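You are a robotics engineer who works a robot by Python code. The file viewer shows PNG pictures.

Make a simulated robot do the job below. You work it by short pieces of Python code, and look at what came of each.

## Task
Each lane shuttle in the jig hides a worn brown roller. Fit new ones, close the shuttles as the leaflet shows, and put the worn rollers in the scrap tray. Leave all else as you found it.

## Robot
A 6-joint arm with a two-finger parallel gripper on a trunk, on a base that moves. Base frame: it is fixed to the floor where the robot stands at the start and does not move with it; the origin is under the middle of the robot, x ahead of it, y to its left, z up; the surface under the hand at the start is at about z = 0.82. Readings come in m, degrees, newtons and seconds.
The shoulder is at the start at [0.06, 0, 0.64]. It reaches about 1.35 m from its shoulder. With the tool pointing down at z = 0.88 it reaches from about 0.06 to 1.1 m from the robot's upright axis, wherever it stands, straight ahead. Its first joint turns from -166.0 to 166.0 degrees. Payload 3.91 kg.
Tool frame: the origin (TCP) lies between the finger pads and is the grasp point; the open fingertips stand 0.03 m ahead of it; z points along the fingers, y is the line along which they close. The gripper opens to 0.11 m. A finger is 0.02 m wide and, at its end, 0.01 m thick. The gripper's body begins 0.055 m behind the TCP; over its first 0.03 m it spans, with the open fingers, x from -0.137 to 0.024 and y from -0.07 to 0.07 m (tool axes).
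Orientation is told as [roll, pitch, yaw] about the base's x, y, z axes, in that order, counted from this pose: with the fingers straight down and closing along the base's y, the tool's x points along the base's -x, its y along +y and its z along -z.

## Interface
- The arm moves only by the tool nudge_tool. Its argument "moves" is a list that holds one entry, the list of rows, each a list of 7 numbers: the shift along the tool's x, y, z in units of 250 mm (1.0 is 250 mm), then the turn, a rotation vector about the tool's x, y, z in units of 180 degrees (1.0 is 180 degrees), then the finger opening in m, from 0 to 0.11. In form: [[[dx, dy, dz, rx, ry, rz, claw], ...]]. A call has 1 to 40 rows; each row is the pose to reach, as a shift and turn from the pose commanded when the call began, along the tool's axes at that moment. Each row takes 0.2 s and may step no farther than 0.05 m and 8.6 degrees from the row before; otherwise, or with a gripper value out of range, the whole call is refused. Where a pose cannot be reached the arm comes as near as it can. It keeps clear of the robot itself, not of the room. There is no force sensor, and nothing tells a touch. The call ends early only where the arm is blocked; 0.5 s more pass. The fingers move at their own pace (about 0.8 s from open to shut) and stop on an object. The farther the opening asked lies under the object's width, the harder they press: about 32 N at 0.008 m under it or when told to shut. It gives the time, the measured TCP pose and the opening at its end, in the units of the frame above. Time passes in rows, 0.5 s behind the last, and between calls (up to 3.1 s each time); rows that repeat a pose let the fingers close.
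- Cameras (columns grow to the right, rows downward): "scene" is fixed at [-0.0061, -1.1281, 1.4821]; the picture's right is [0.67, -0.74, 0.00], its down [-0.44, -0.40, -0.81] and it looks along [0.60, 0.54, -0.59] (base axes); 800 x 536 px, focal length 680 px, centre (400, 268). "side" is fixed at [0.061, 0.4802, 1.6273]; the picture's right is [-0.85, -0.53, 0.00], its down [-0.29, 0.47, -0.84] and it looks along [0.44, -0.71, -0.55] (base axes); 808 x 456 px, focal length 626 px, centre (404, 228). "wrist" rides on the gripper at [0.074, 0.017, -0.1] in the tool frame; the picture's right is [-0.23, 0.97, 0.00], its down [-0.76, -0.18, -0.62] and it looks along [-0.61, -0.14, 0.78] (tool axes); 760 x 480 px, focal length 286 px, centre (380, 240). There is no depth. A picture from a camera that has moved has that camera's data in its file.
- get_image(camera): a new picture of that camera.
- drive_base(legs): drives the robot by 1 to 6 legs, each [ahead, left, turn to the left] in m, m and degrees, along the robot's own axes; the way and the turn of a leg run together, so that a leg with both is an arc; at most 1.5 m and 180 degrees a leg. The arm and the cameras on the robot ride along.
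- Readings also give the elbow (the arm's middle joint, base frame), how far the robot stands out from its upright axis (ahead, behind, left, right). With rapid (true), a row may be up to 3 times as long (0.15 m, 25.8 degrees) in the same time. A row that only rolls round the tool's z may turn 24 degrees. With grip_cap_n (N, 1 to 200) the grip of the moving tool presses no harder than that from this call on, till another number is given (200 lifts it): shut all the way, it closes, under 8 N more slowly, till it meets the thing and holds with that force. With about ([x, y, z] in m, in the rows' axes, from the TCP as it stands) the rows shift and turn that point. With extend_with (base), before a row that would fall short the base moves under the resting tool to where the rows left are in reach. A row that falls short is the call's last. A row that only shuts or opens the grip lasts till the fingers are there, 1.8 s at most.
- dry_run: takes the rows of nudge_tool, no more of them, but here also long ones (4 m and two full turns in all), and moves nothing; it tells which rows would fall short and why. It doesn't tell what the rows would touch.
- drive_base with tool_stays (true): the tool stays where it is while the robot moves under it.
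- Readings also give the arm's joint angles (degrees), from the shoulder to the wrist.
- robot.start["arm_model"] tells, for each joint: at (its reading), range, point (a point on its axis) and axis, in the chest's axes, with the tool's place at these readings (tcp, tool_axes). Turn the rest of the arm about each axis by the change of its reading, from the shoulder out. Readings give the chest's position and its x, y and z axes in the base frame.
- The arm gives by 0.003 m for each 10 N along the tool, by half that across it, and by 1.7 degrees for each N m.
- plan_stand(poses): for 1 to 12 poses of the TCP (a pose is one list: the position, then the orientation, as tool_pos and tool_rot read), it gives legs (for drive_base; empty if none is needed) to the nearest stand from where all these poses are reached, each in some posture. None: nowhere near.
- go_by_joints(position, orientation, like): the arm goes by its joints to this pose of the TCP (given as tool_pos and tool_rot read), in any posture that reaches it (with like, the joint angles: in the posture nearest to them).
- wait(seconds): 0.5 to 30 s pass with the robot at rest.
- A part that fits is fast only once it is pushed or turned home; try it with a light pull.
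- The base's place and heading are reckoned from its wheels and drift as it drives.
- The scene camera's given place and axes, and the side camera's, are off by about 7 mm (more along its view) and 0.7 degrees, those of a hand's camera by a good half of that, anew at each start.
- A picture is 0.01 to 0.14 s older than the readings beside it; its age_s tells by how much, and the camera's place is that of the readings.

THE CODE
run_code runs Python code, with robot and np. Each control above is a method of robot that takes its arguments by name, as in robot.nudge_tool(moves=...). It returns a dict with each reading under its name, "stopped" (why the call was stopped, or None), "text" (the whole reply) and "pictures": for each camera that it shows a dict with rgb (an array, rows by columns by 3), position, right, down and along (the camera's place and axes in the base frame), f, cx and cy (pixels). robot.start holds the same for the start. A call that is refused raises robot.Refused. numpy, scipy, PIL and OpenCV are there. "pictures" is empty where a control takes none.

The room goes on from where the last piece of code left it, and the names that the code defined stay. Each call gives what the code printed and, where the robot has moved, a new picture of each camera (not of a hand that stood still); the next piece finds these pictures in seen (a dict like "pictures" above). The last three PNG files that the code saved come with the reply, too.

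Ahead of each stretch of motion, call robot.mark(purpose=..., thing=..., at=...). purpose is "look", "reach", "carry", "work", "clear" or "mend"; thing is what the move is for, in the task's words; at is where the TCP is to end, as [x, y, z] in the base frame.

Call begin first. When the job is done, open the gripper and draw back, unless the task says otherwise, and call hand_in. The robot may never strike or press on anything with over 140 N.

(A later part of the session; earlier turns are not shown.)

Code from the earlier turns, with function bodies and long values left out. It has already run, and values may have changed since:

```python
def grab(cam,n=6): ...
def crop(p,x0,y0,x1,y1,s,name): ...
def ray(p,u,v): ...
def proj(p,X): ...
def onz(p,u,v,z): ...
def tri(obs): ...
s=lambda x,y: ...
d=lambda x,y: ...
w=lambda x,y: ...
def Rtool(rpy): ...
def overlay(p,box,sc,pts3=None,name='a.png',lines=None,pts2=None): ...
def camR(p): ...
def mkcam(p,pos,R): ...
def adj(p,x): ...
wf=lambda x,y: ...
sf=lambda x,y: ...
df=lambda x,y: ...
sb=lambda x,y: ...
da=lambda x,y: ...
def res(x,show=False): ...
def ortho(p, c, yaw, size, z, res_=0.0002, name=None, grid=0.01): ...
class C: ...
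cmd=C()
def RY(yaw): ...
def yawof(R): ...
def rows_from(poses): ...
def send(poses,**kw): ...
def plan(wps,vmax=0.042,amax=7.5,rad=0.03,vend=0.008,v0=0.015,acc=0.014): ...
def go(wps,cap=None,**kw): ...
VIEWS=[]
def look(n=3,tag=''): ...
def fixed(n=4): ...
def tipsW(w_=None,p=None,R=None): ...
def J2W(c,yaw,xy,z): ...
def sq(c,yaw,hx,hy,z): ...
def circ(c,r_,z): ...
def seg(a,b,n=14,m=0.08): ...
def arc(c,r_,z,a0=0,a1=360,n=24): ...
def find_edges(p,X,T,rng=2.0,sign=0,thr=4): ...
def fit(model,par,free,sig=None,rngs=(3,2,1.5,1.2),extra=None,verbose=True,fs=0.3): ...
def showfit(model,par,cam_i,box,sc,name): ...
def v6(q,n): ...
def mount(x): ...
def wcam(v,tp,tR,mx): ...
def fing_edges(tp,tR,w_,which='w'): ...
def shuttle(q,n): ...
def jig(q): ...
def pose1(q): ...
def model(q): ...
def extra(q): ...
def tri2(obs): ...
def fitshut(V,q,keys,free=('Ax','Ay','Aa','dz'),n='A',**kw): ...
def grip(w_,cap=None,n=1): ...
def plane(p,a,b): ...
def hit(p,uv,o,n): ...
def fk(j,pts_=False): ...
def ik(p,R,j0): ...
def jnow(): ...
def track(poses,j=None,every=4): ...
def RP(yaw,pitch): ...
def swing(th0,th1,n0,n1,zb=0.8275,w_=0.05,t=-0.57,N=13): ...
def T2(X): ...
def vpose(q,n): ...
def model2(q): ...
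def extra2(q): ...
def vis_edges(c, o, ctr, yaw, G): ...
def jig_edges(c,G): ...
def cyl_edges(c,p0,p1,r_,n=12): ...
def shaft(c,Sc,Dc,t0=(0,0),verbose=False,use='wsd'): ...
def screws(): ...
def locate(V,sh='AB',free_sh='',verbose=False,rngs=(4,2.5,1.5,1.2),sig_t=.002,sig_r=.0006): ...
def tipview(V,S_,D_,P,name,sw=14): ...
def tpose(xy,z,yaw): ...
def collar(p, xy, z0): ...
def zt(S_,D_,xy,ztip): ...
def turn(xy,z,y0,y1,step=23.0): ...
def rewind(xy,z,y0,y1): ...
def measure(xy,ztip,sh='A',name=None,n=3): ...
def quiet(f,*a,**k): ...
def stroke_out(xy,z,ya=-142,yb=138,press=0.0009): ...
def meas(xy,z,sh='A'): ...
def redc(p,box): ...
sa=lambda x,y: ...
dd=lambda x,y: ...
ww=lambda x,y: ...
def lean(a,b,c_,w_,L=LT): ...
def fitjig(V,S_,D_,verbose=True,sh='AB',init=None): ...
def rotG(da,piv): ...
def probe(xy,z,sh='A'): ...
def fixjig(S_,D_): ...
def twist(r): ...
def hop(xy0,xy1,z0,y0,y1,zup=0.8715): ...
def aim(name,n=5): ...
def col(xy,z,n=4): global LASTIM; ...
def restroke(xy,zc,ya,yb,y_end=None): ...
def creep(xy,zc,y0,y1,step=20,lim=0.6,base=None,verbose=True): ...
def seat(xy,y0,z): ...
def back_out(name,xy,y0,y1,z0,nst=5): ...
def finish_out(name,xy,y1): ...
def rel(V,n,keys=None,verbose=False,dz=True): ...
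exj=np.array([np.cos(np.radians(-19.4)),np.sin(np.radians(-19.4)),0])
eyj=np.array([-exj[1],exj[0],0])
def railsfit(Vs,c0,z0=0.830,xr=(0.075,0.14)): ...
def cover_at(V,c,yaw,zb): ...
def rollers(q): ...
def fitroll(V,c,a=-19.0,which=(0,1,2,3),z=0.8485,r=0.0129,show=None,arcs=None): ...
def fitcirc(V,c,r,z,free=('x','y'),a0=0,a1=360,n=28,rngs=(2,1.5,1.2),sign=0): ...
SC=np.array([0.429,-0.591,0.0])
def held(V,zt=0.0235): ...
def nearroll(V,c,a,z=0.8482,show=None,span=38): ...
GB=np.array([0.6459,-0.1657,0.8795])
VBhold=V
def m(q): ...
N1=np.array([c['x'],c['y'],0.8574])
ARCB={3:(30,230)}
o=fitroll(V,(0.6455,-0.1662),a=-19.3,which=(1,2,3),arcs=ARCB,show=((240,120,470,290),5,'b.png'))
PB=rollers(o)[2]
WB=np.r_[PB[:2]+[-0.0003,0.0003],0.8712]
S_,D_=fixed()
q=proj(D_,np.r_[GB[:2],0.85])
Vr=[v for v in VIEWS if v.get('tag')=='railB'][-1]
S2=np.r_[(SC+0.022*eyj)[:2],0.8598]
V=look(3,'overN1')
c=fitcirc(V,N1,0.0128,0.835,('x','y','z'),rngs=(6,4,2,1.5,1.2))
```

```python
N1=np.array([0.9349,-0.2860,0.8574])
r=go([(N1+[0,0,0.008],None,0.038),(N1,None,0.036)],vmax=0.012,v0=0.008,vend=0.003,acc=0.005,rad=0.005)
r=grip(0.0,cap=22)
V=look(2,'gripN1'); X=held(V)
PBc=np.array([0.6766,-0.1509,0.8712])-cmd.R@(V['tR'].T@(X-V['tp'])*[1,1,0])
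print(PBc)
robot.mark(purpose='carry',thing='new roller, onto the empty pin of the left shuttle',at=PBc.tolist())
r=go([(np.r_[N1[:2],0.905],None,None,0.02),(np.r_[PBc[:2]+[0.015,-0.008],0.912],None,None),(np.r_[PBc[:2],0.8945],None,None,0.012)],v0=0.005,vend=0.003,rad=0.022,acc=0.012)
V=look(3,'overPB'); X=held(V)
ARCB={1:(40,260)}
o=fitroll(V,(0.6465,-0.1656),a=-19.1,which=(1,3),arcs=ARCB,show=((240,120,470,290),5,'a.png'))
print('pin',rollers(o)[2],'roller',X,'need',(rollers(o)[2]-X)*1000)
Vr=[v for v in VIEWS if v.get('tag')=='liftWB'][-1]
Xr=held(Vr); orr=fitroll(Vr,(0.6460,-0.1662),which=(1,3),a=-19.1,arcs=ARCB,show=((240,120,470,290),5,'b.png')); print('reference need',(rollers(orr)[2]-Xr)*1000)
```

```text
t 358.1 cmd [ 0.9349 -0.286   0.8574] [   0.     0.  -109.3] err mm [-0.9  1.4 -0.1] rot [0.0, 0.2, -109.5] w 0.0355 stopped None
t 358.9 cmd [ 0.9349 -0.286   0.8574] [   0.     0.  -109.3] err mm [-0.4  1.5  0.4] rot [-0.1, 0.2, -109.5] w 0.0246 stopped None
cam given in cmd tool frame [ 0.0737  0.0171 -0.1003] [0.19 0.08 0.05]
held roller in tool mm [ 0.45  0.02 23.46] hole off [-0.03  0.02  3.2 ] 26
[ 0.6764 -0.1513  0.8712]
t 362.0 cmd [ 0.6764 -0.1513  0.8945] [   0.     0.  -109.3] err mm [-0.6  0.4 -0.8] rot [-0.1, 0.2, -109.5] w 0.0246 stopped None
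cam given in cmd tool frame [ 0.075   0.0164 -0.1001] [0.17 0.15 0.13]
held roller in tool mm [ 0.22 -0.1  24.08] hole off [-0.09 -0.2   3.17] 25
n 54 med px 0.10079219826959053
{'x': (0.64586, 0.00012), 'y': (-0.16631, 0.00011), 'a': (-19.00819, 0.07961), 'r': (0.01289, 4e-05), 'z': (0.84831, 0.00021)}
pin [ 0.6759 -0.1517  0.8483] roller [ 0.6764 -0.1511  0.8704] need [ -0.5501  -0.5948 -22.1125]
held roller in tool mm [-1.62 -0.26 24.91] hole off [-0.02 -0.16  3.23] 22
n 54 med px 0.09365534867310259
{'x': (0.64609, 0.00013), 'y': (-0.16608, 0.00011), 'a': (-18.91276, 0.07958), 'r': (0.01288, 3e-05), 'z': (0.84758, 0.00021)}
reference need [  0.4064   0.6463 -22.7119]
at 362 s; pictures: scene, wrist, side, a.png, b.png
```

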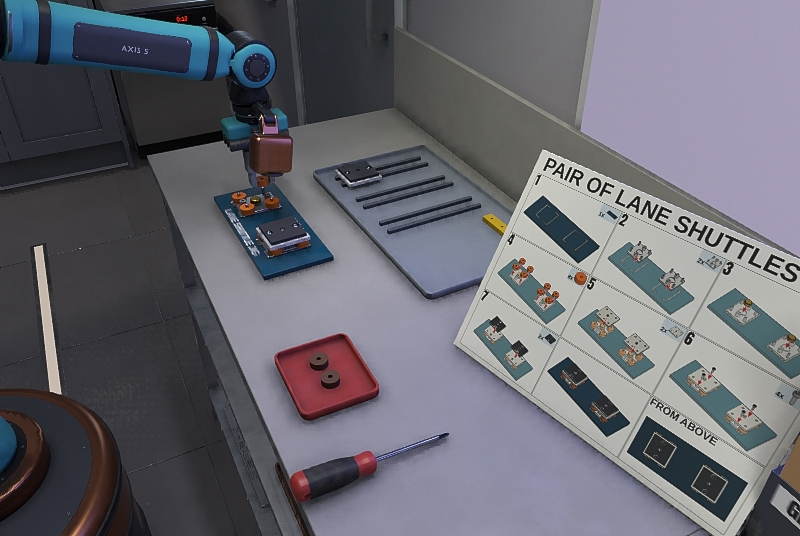

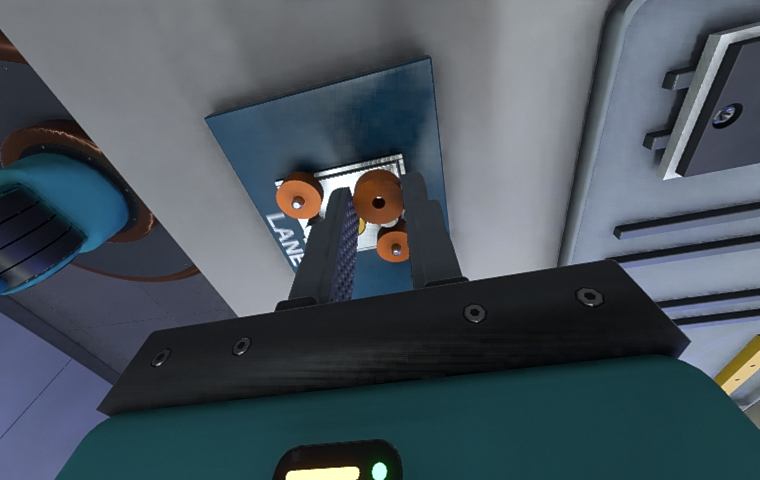

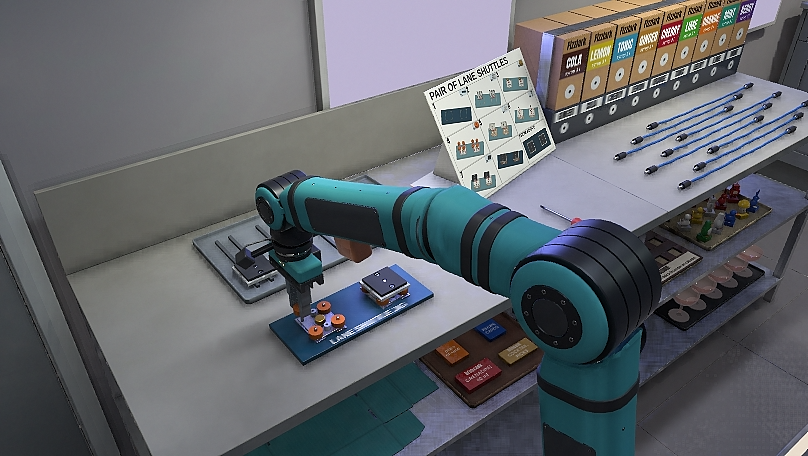

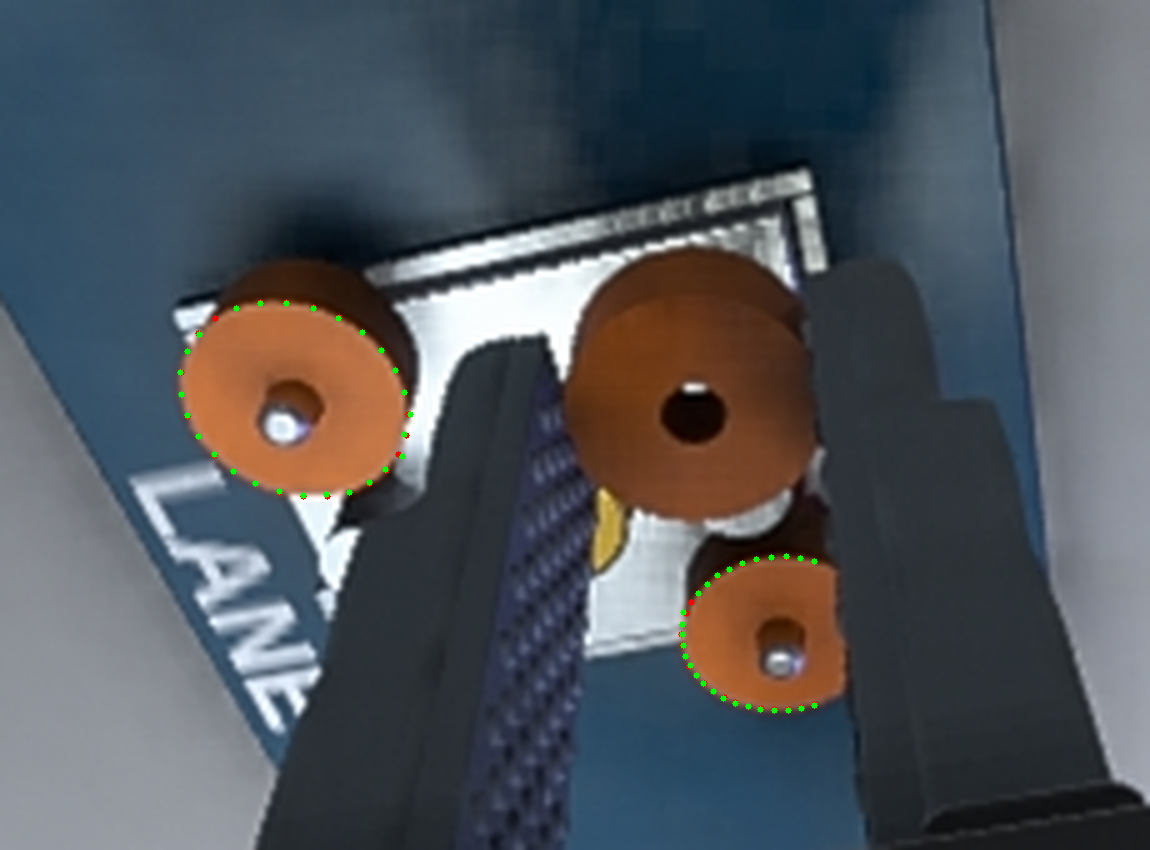

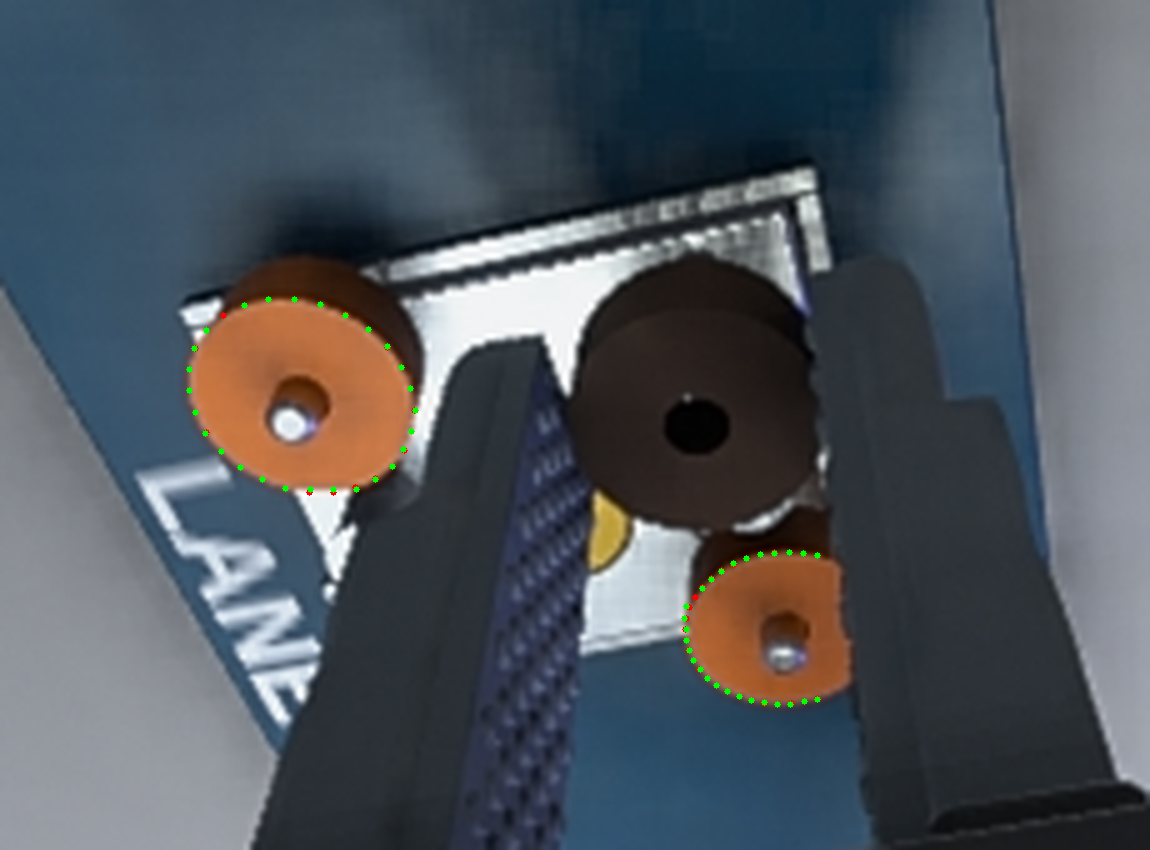

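```python
PBc[:2]+=[-0.0007,-0.0009]
r=go([(np.r_[PBc[:2],0.8920],None,None),(np.r_[PBc[:2],0.8858],None,None)],vmax=0.0025,v0=0.002,vend=0.002,acc=0.002,rad=0.001)
V=look(3,'inPB'); X=held(V)
o=fitroll(V,(0.6459,-0.1663),a=-19.0,which=(1,3),arcs=ARCB,show=((240,120,470,290),5,'a.png'))
print('pin',rollers(o)[2],'roller',X,'need',(rollers(o)[2]-X)*1000)
```

```text
t 363.3 cmd [ 0.6757 -0.1522  0.8858] [   0.     0.  -109.3] err mm [-1.   1.  -0.2] rot [-0.2, 0.2, -109.6] w 0.0246 stopped None
cam given in cmd tool frame [ 0.0742  0.0161 -0.0998] [0.27 0.11 0.09]
held roller in tool mm [ 0.06 -0.14 24.27] hole off [-0.03 -0.11  3.19] 25
n 54 med px 0.09762438760766143
{'x': (0.64623, 0.00012), 'y': (-0.16647, 0.0001), 'a': (-19.0796, 0.07941), 'r': (0.01285, 4e-05), 'z': (0.84802, 0.00019)}
pin [ 0.6762 -0.1519  0.848 ] roller [ 0.6756 -0.1521  0.8615] need [  0.6361   0.232  -13.5066]
at 363 s; pictures: scene, wrist, side, a.png
```

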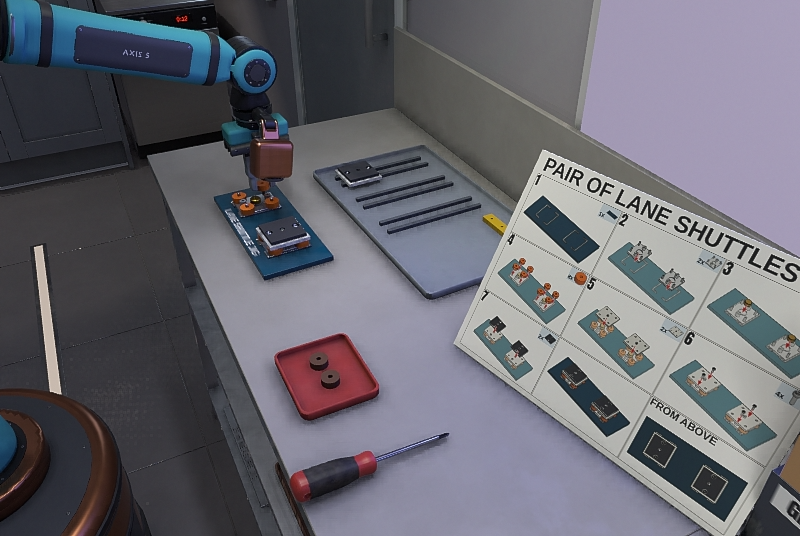

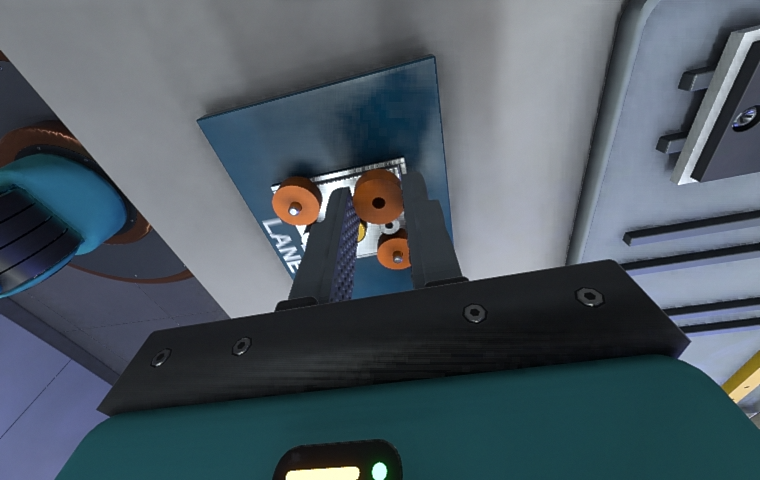

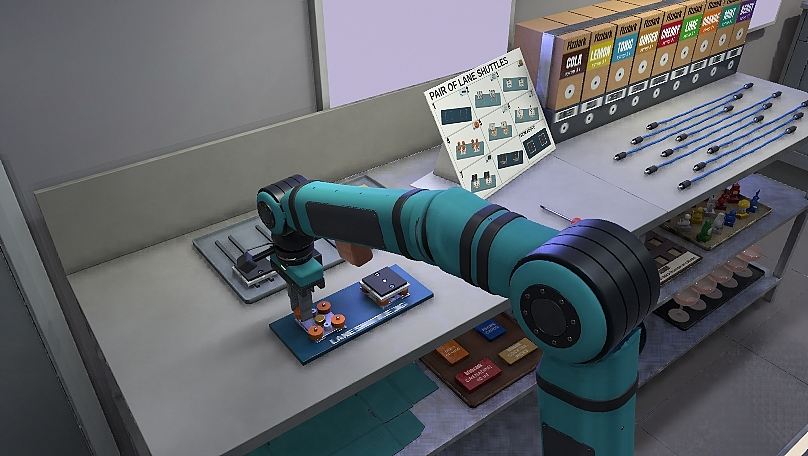

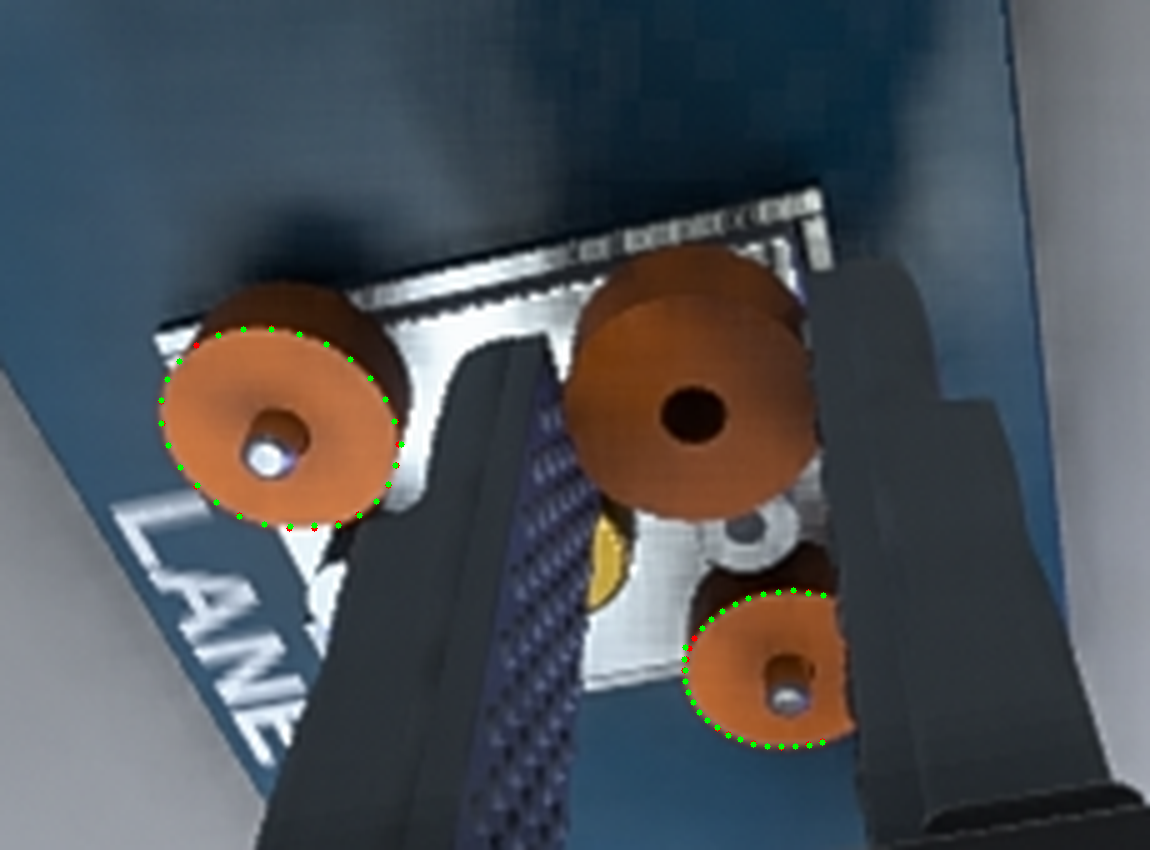

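```python
PBc[:2]+=[0.0003,0.0]
r=go([(np.r_[PBc[:2],0.8700],None,None)],vmax=0.004,v0=0.002,vend=0.002,acc=0.002)
V=look(3,'homePB'); X=held(V)
o=fitroll(V,(0.6461,-0.1665),a=-19.0,which=(1,3),arcs=ARCB,z=0.8465,show=((230,130,470,310),5,'a.png'))
print('pin',rollers(o)[2],'roller',X,'need',(rollers(o)[2]-X)*1000)
```

```text
t 364.6 cmd [ 0.676  -0.1522  0.87  ] [   0.     0.  -109.3] err mm [0.4 0.1 0.7] rot [-0.1, 0.2, -109.5] w 0.0246 stopped None
cam given in cmd tool frame [ 0.0738  0.0177 -0.1018] [0.13 0.07 0.07]
held roller in tool mm [ 0.1  -0.09 24.22] hole off [-0.04 -0.    3.3 ] 27
n 53 med px 0.09808644106400596
{'x': (0.64627, 0.00011), 'y': (-0.16595, 0.0001), 'a': (-19.63887, 0.07744), 'r': (0.01289, 4e-05), 'z': (0.84651, 0.00016)}
pin [ 0.6764 -0.1517  0.8465] roller [ 0.676  -0.1521  0.8458] need [0.4472 0.4396 0.7367]
at 365 s; pictures: scene, wrist, side, a.png
```

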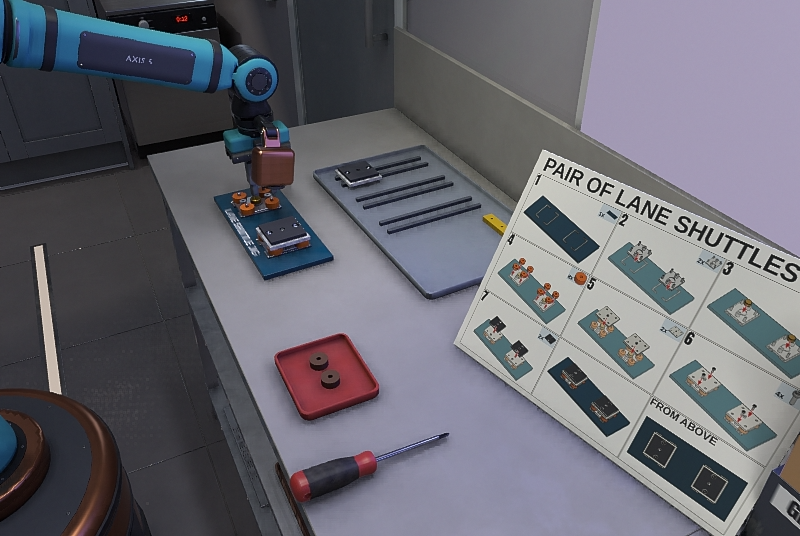

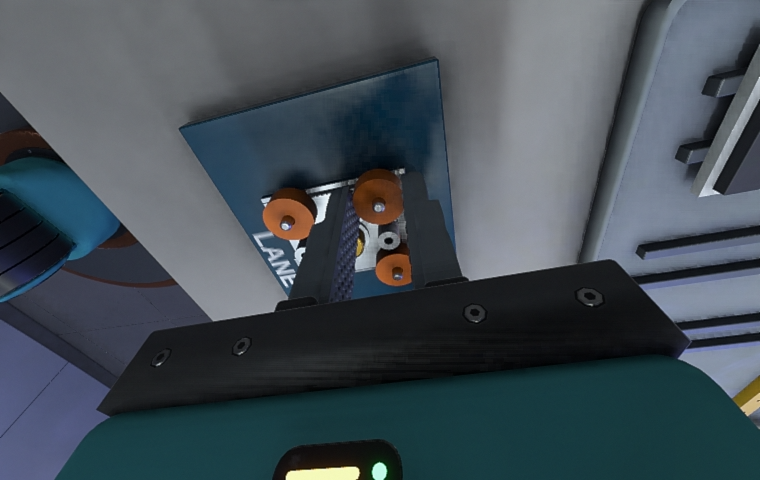

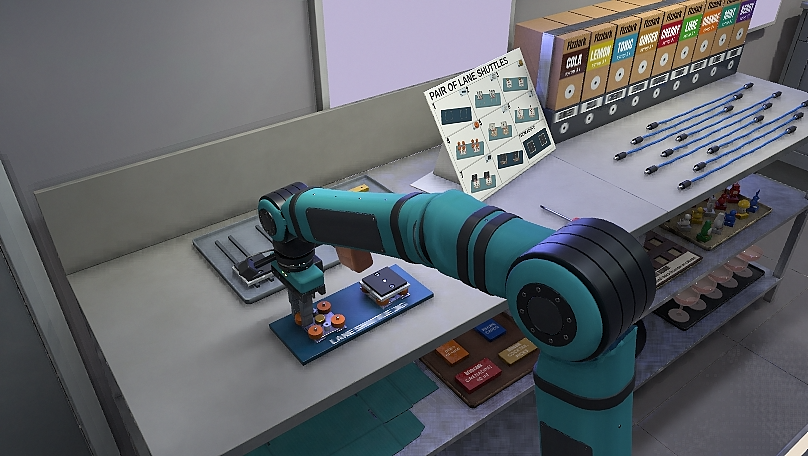

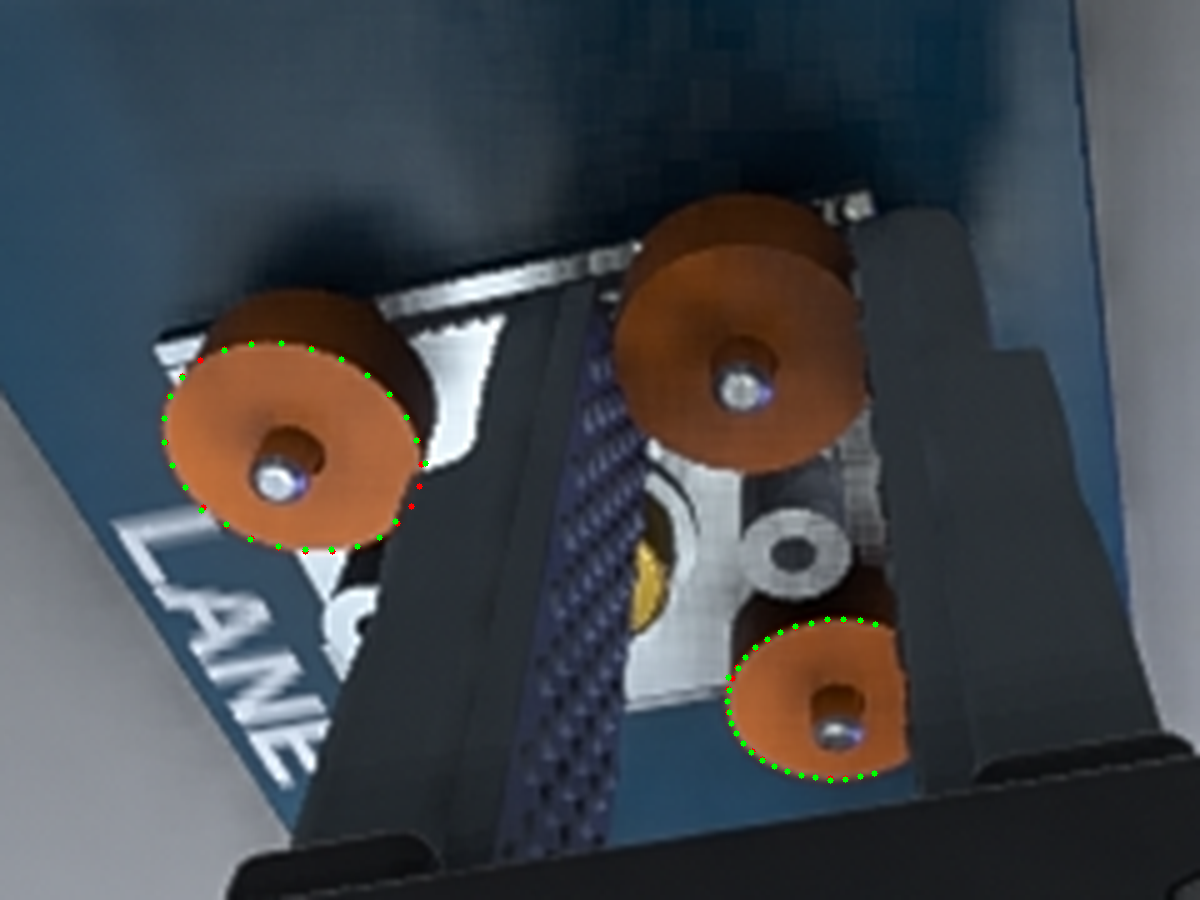

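```python
robot.mark(purpose='clear',thing='new roller, seated on its pin',at=(PBc+[0,0,0.03]).tolist())
r=send([(np.r_[PBc[:2],0.8708],cmd.R.copy(),0.032),(np.r_[PBc[:2],0.872],cmd.R.copy(),0.036)])
CB2=np.array([0.8613,-0.2232,0.8622])
robot.mark(purpose='reach',thing='top plate with pad of the left shuttle',at=CB2.tolist())
r=go([(np.r_[PBc[:2],0.895],None,0.037,0.018),(np.r_[PBc[:2]+0.04*exj[:2],0.908],None,0.05),(np.r_[CB2[:2]-0.02*exj[:2],0.905],-109.2,0.088),(np.r_[CB2[:2],0.880],None,0.088,0.018)],v0=0.007,vend=0.006,rad=0.018)
V=look(3,'overCB'); P,a=cover_at(V,CB2,-19.2,0.831)
crop(V,220,40,560,300,4,'a.png')
S_,D_=fixed()
q=proj(S_,np.r_[GB[:2],0.85]); crop(S_,int(q[0]-50),int(q[1]-40),int(q[0]+50),int(q[1]+35),10,'b.png')
qr=dict(x=0.645,y=-0.1656,a=-19.3,hx=0.0236,hy=0.0236,r=0.0129,z=0.8488)
def m(q):
    return [(c,*arc(P_,q['r'],q['z'],n=20)) for c in(S_,D_) for P_ in rollers(q)]
o=fit(m,qr,['x','y','a'],rngs=(2,1.5,1.2,1))
```

```text
t 365.7 cmd [ 0.676  -0.1522  0.872 ] [   0.     0.  -109.3] err mm [ 0.9  0.5 -0.9] rot [-0.2, 0.2, -109.6] w 0.0354 stopped None
t 368.2 cmd [ 0.8613 -0.2232  0.88  ] [   0.     0.  -109.2] err mm [ 1.3  1.1 -0.1] rot [-0.4, 0.0, -109.4] w 0.0879 stopped None
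cam given in cmd tool frame [ 0.0754  0.0184 -0.0998] [ 0.48 -0.07  0.09]
cover [ 0.8614 -0.2245  0.831 ] -19.13 in tool mm [-1.15  0.54 48.99] dyaw 0.07 n 84
n 157 med px 0.09975265872408821
{'x': (0.64495, 9e-05), 'y': (-0.16625, 0.0001), 'a': (-19.82166, 0.15825)}
at 368 s; pictures: scene, wrist, side, a.png, b.png
```

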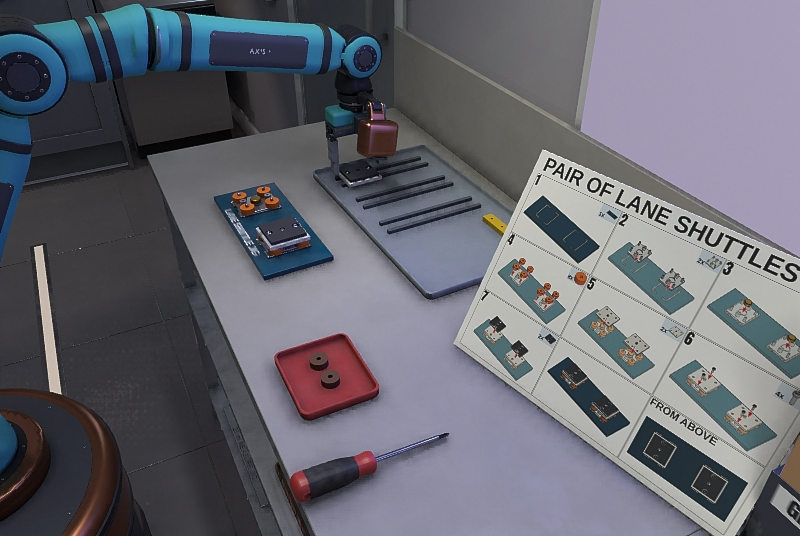

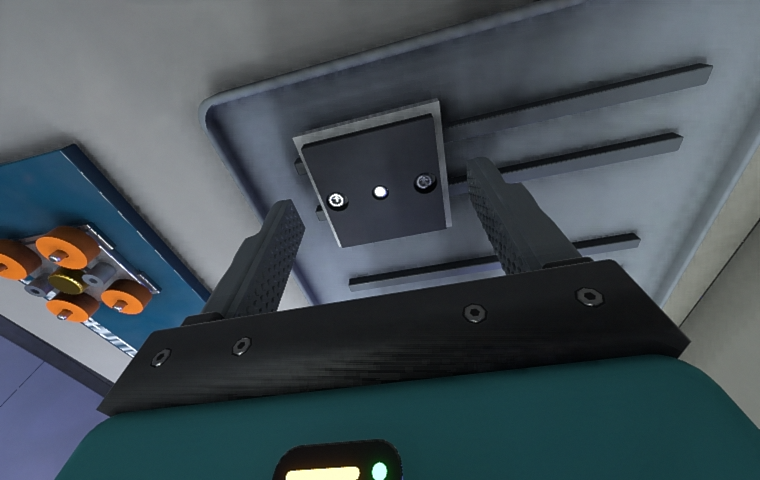

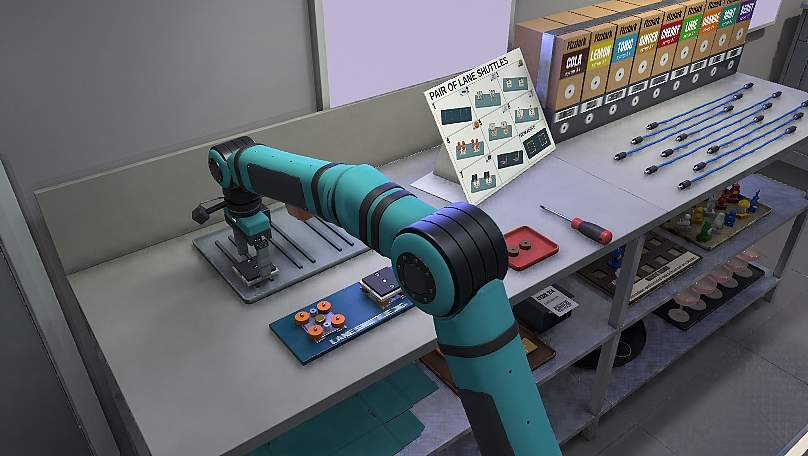

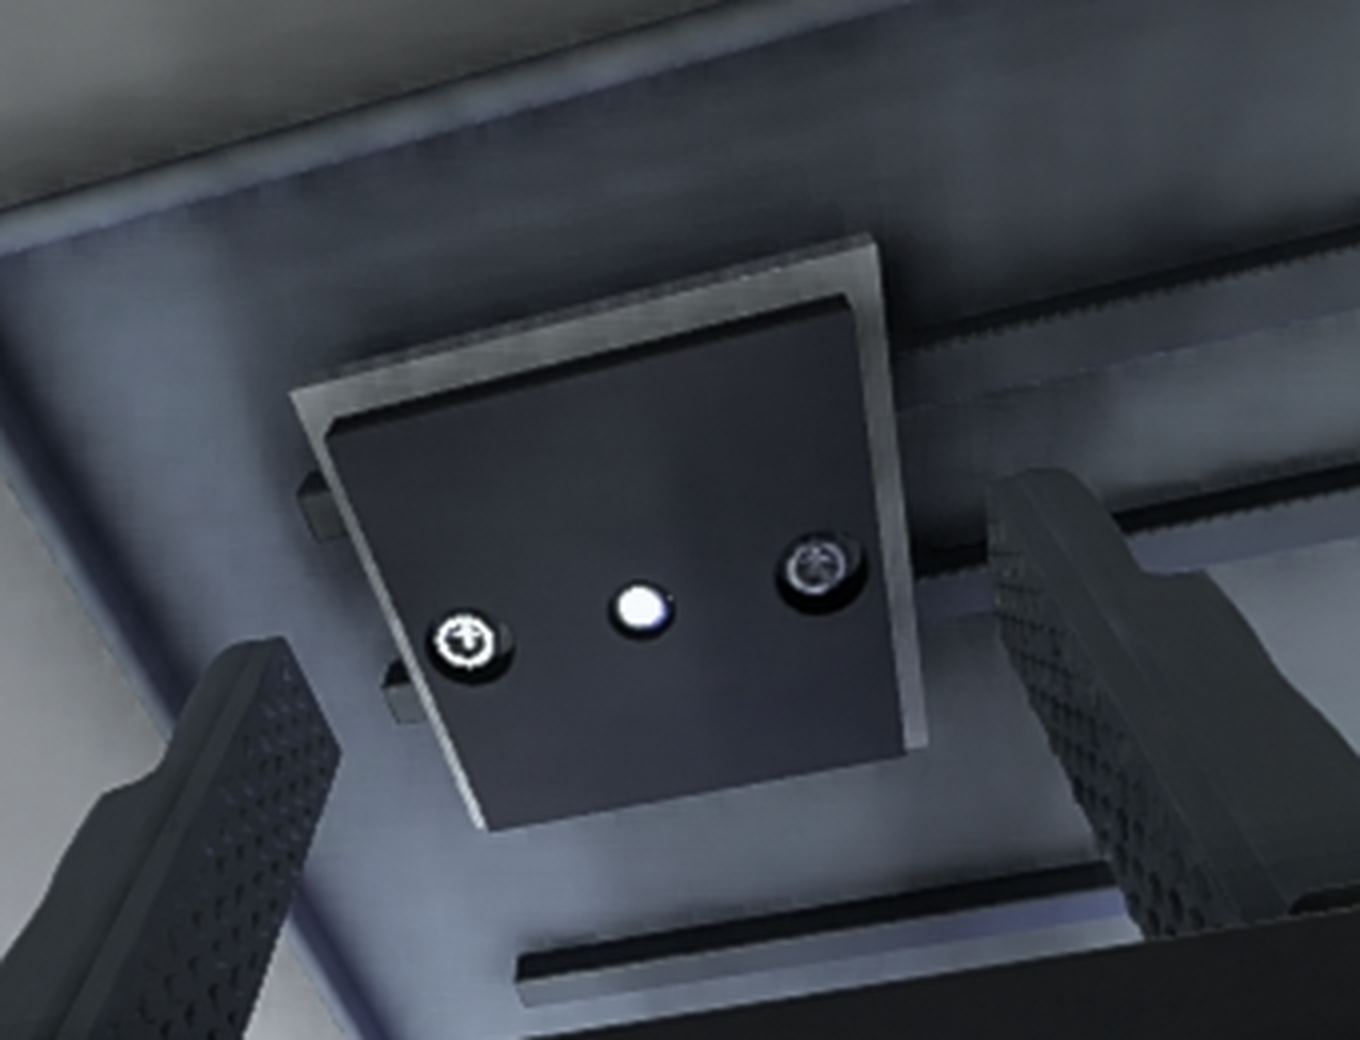

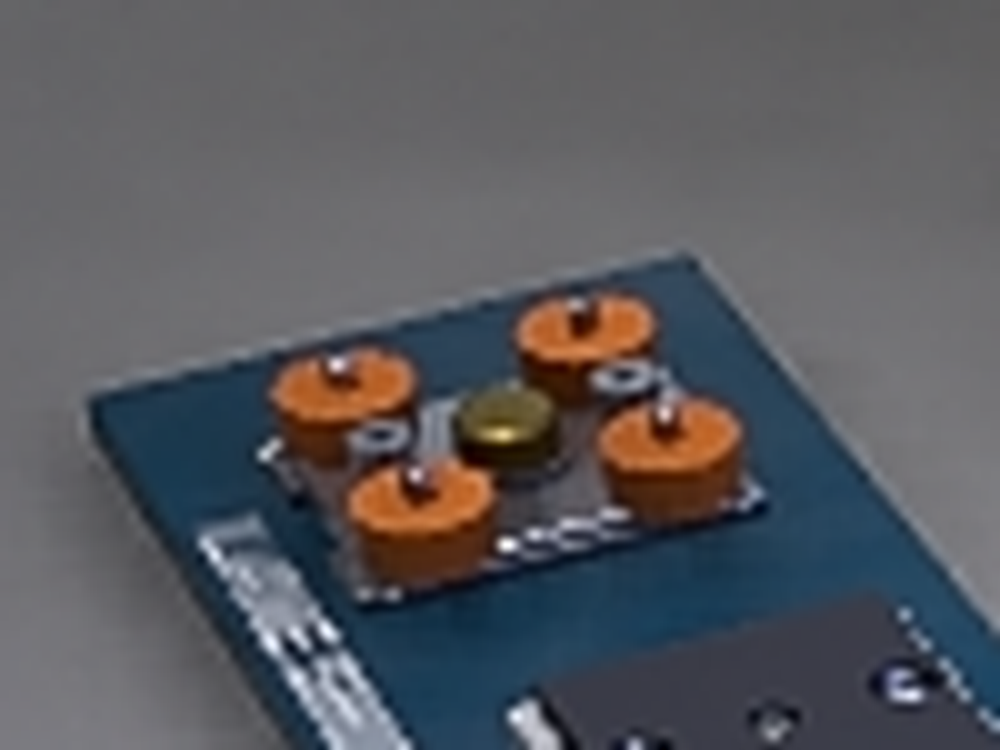

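```python
CB2=np.array([0.8613,-0.2240,0.8622])
r=go([(CB2,None,0.084)],vmax=0.01,v0=0.007,vend=0.003,acc=0.004)
r=grip(0.0,cap=20)
V=look(2,'gripCB'); P,a=cover_at(V,CB2,-19.2,0.831)
off=V['tR'].T@(P-V['tp']); dyaw=a-90-yawof(V['tR'])[2]
yB=-19.75-90-dyaw
GB2=np.array([0.6460,-0.1666,0.848])-RY(yB)@off
print(GB2,yB)
robot.mark(purpose='carry',thing='top plate with pad, back onto the left shuttle',at=GB2.tolist())
r=go([(np.r_[CB2[:2],0.905],None,None,0.02),(np.r_[GB2[:2]+0.03*exj[:2],0.918],yB,None),(np.r_[GB2[:2],0.915],None,None),(np.r_[GB2[:2],GB2[2]+0.0135],None,None,0.01)],vmax=0.035,v0=0.005,vend=0.003,acc=0.009,rad=0.02)
V=look(3,'overGB2'); P,a=cover_at(V,GB2,-19.7,0.862)
o0=nearroll(VBhold,(0.6457,-0.1663),-19.3,show=((270,80,470,170),6,'b.png')); P0,a0=cover_at(VBhold,GB,-19.4,0.860)
o1=nearroll(V,(0.6460,-0.1666),-19.7,show=((270,80,470,170),6,'a.png'))
print('ref need',(o0['x']-P0[0])*1e3,(o0['y']-P0[1])*1e3,o0['a']-a0)
print('now need',(o1['x']-P[0])*1e3,(o1['y']-P[1])*1e3,o1['a']-a)
```

```text
t 369.2 cmd [ 0.8613 -0.224   0.8622] [   0.     0.  -109.2] err mm [ 1.3  0.5 -0.5] rot [-0.4, 0.0, -109.4] w 0.0848 stopped None
t 370.1 cmd [ 0.8613 -0.224   0.8622] [   0.     0.  -109.2] err mm [ 1.4  0.5 -0.1] rot [-0.2, 0.1, -109.4] w 0.0716 stopped None
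cam given in cmd tool frame [ 0.0749  0.0171 -0.0994] [ 0.36 -0.14  0.17]
cover [ 0.8614 -0.224   0.8305] -19.08 in tool mm [ 0.04  0.06 31.74] dyaw 0.12 n 79
[ 0.6459 -0.1666  0.8797] -109.8737112154136
t 373.1 cmd [ 0.6459 -0.1666  0.8932] [   0.      0.   -109.87] err mm [-0.5  1.9  1.6] rot [-0.2, 0.1, -109.9] w 0.0716 stopped None
cam given in cmd tool frame [ 0.0732  0.0174 -0.1006] [ 0.3  -0.03  0.04]
cover [ 0.646  -0.1665  0.8617] -19.82 in tool mm [ 0.12  0.03 31.54] dyaw 0.05 n 82
n 44 med px 0.1980193664843896
{'x': (0.6457, 7e-05), 'y': (-0.16601, 4e-05), 'a': (-19.47151, 0.07209)}
cover [ 0.6457 -0.1663  0.8606] -19.41 in tool mm [-0.64  0.03 30.92] dyaw -0.11 n 84
n 54 med px 0.10586611338996715
{'x': (0.64613, 6e-05), 'y': (-0.16621, 4e-05), 'a': (-19.99143, 0.06474)}
ref need -0.014709707967797137 0.3043773819064455 -0.06533435926619546
now need 0.12558852611732618 0.2992583100296098 -0.17136157614382697
at 373 s; pictures: scene, wrist, side, b.png, a.png
```

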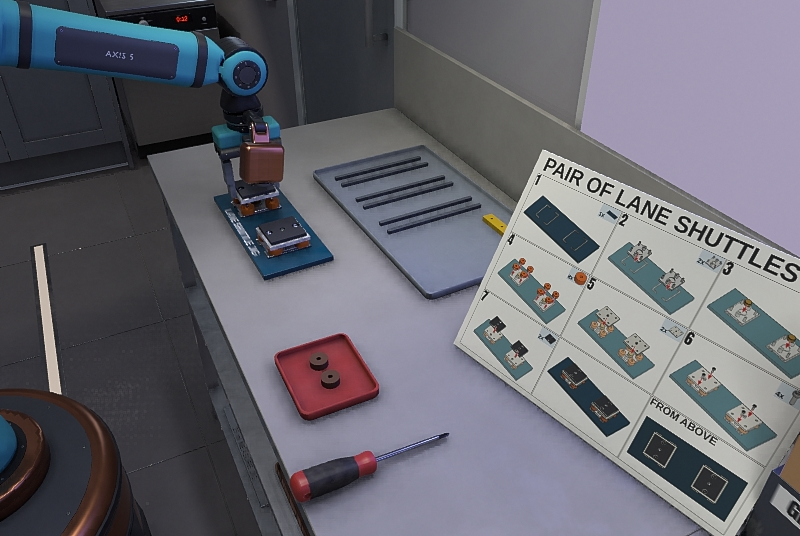

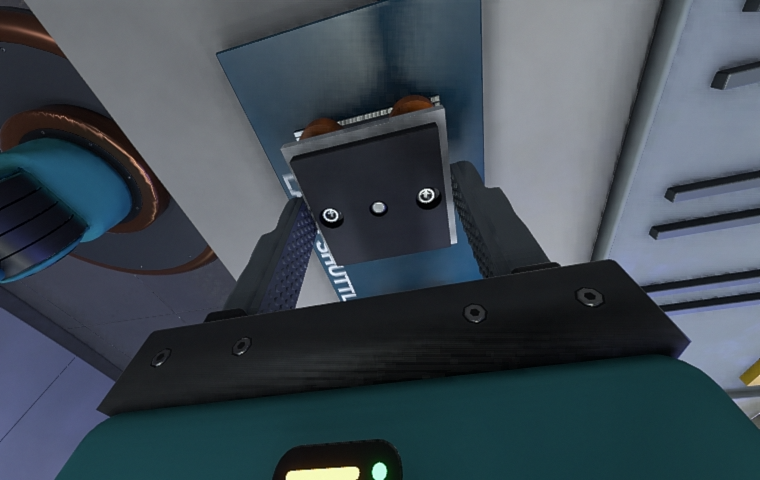

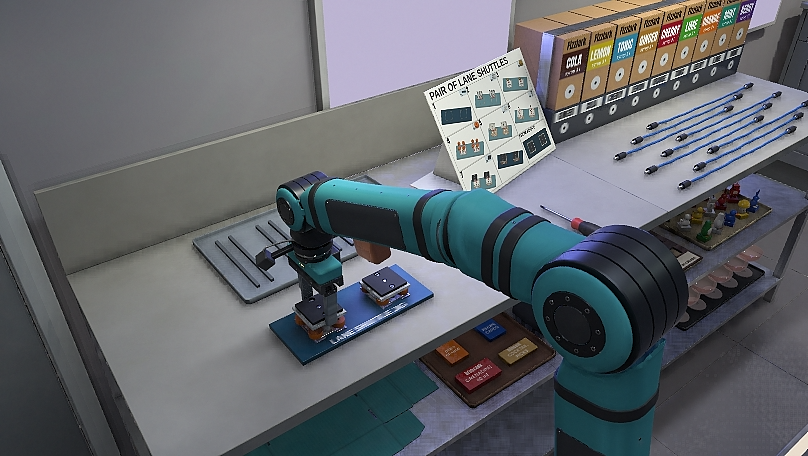

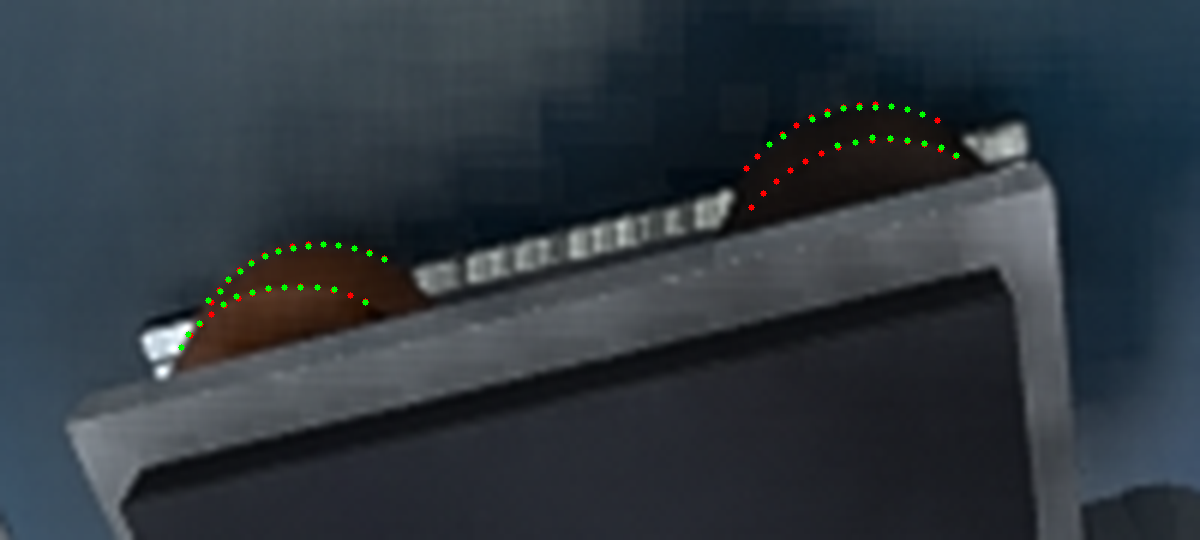

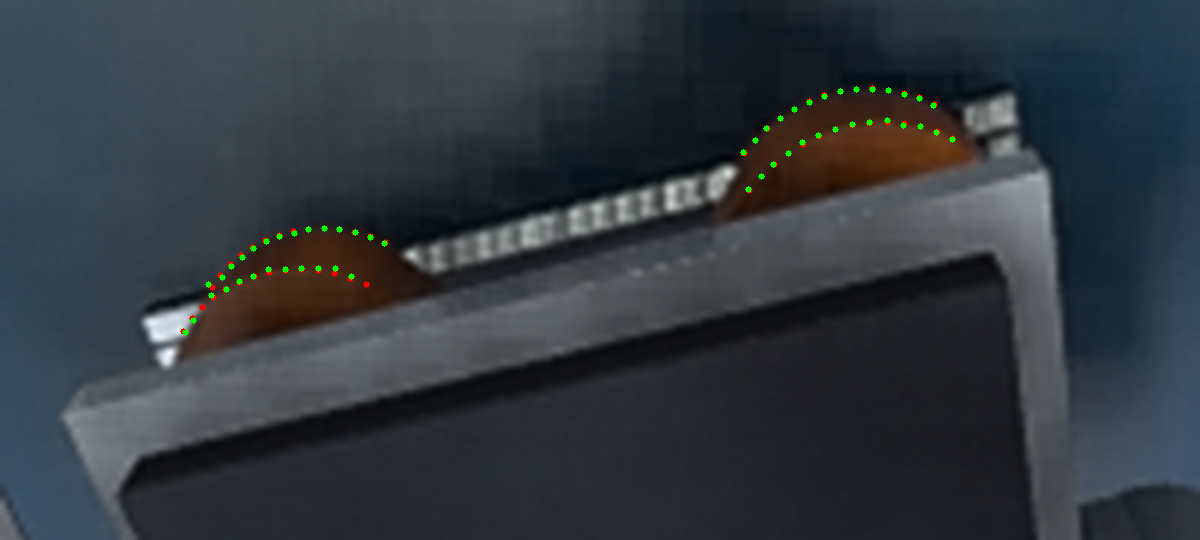

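```python
r=go([(GB2+[0,0,0.002],None,None)],vmax=0.0025,v0=0.002,vend=0.0015,acc=0.002,rad=0.001)
V=look(3,'inGB'); P,a=cover_at(V,GB2,-19.8,0.850)
crop(V,260,60,490,280,5,'a.png')
S_,D_=fixed()
q=proj(S_,np.r_[GB[:2],0.85]); crop(S_,int(q[0]-50),int(q[1]-40),int(q[0]+50),int(q[1]+35),10,'b.png')
q=proj(D_,np.r_[GB[:2],0.85]); crop(D_,int(q[0]-45),int(q[1]-35),int(q[0]+45),int(q[1]+30),11,'c.png')
```

```text
t 374.4 cmd [ 0.6459 -0.1666  0.8817] [   0.      0.   -109.87] err mm [-0.9  1.6  0.7] rot [-0.2, 0.1, -109.9] w 0.0716 stopped None
cam given in cmd tool frame [ 0.0749  0.0157 -0.0994] [ 0.31 -0.04  0.06]
cover [ 0.646  -0.1665  0.8501] -19.78 in tool mm [ 0.1   0.04 31.59] dyaw 0.1 n 82
at 374 s; pictures: scene, wrist, side, a.png, b.png, c.png
```

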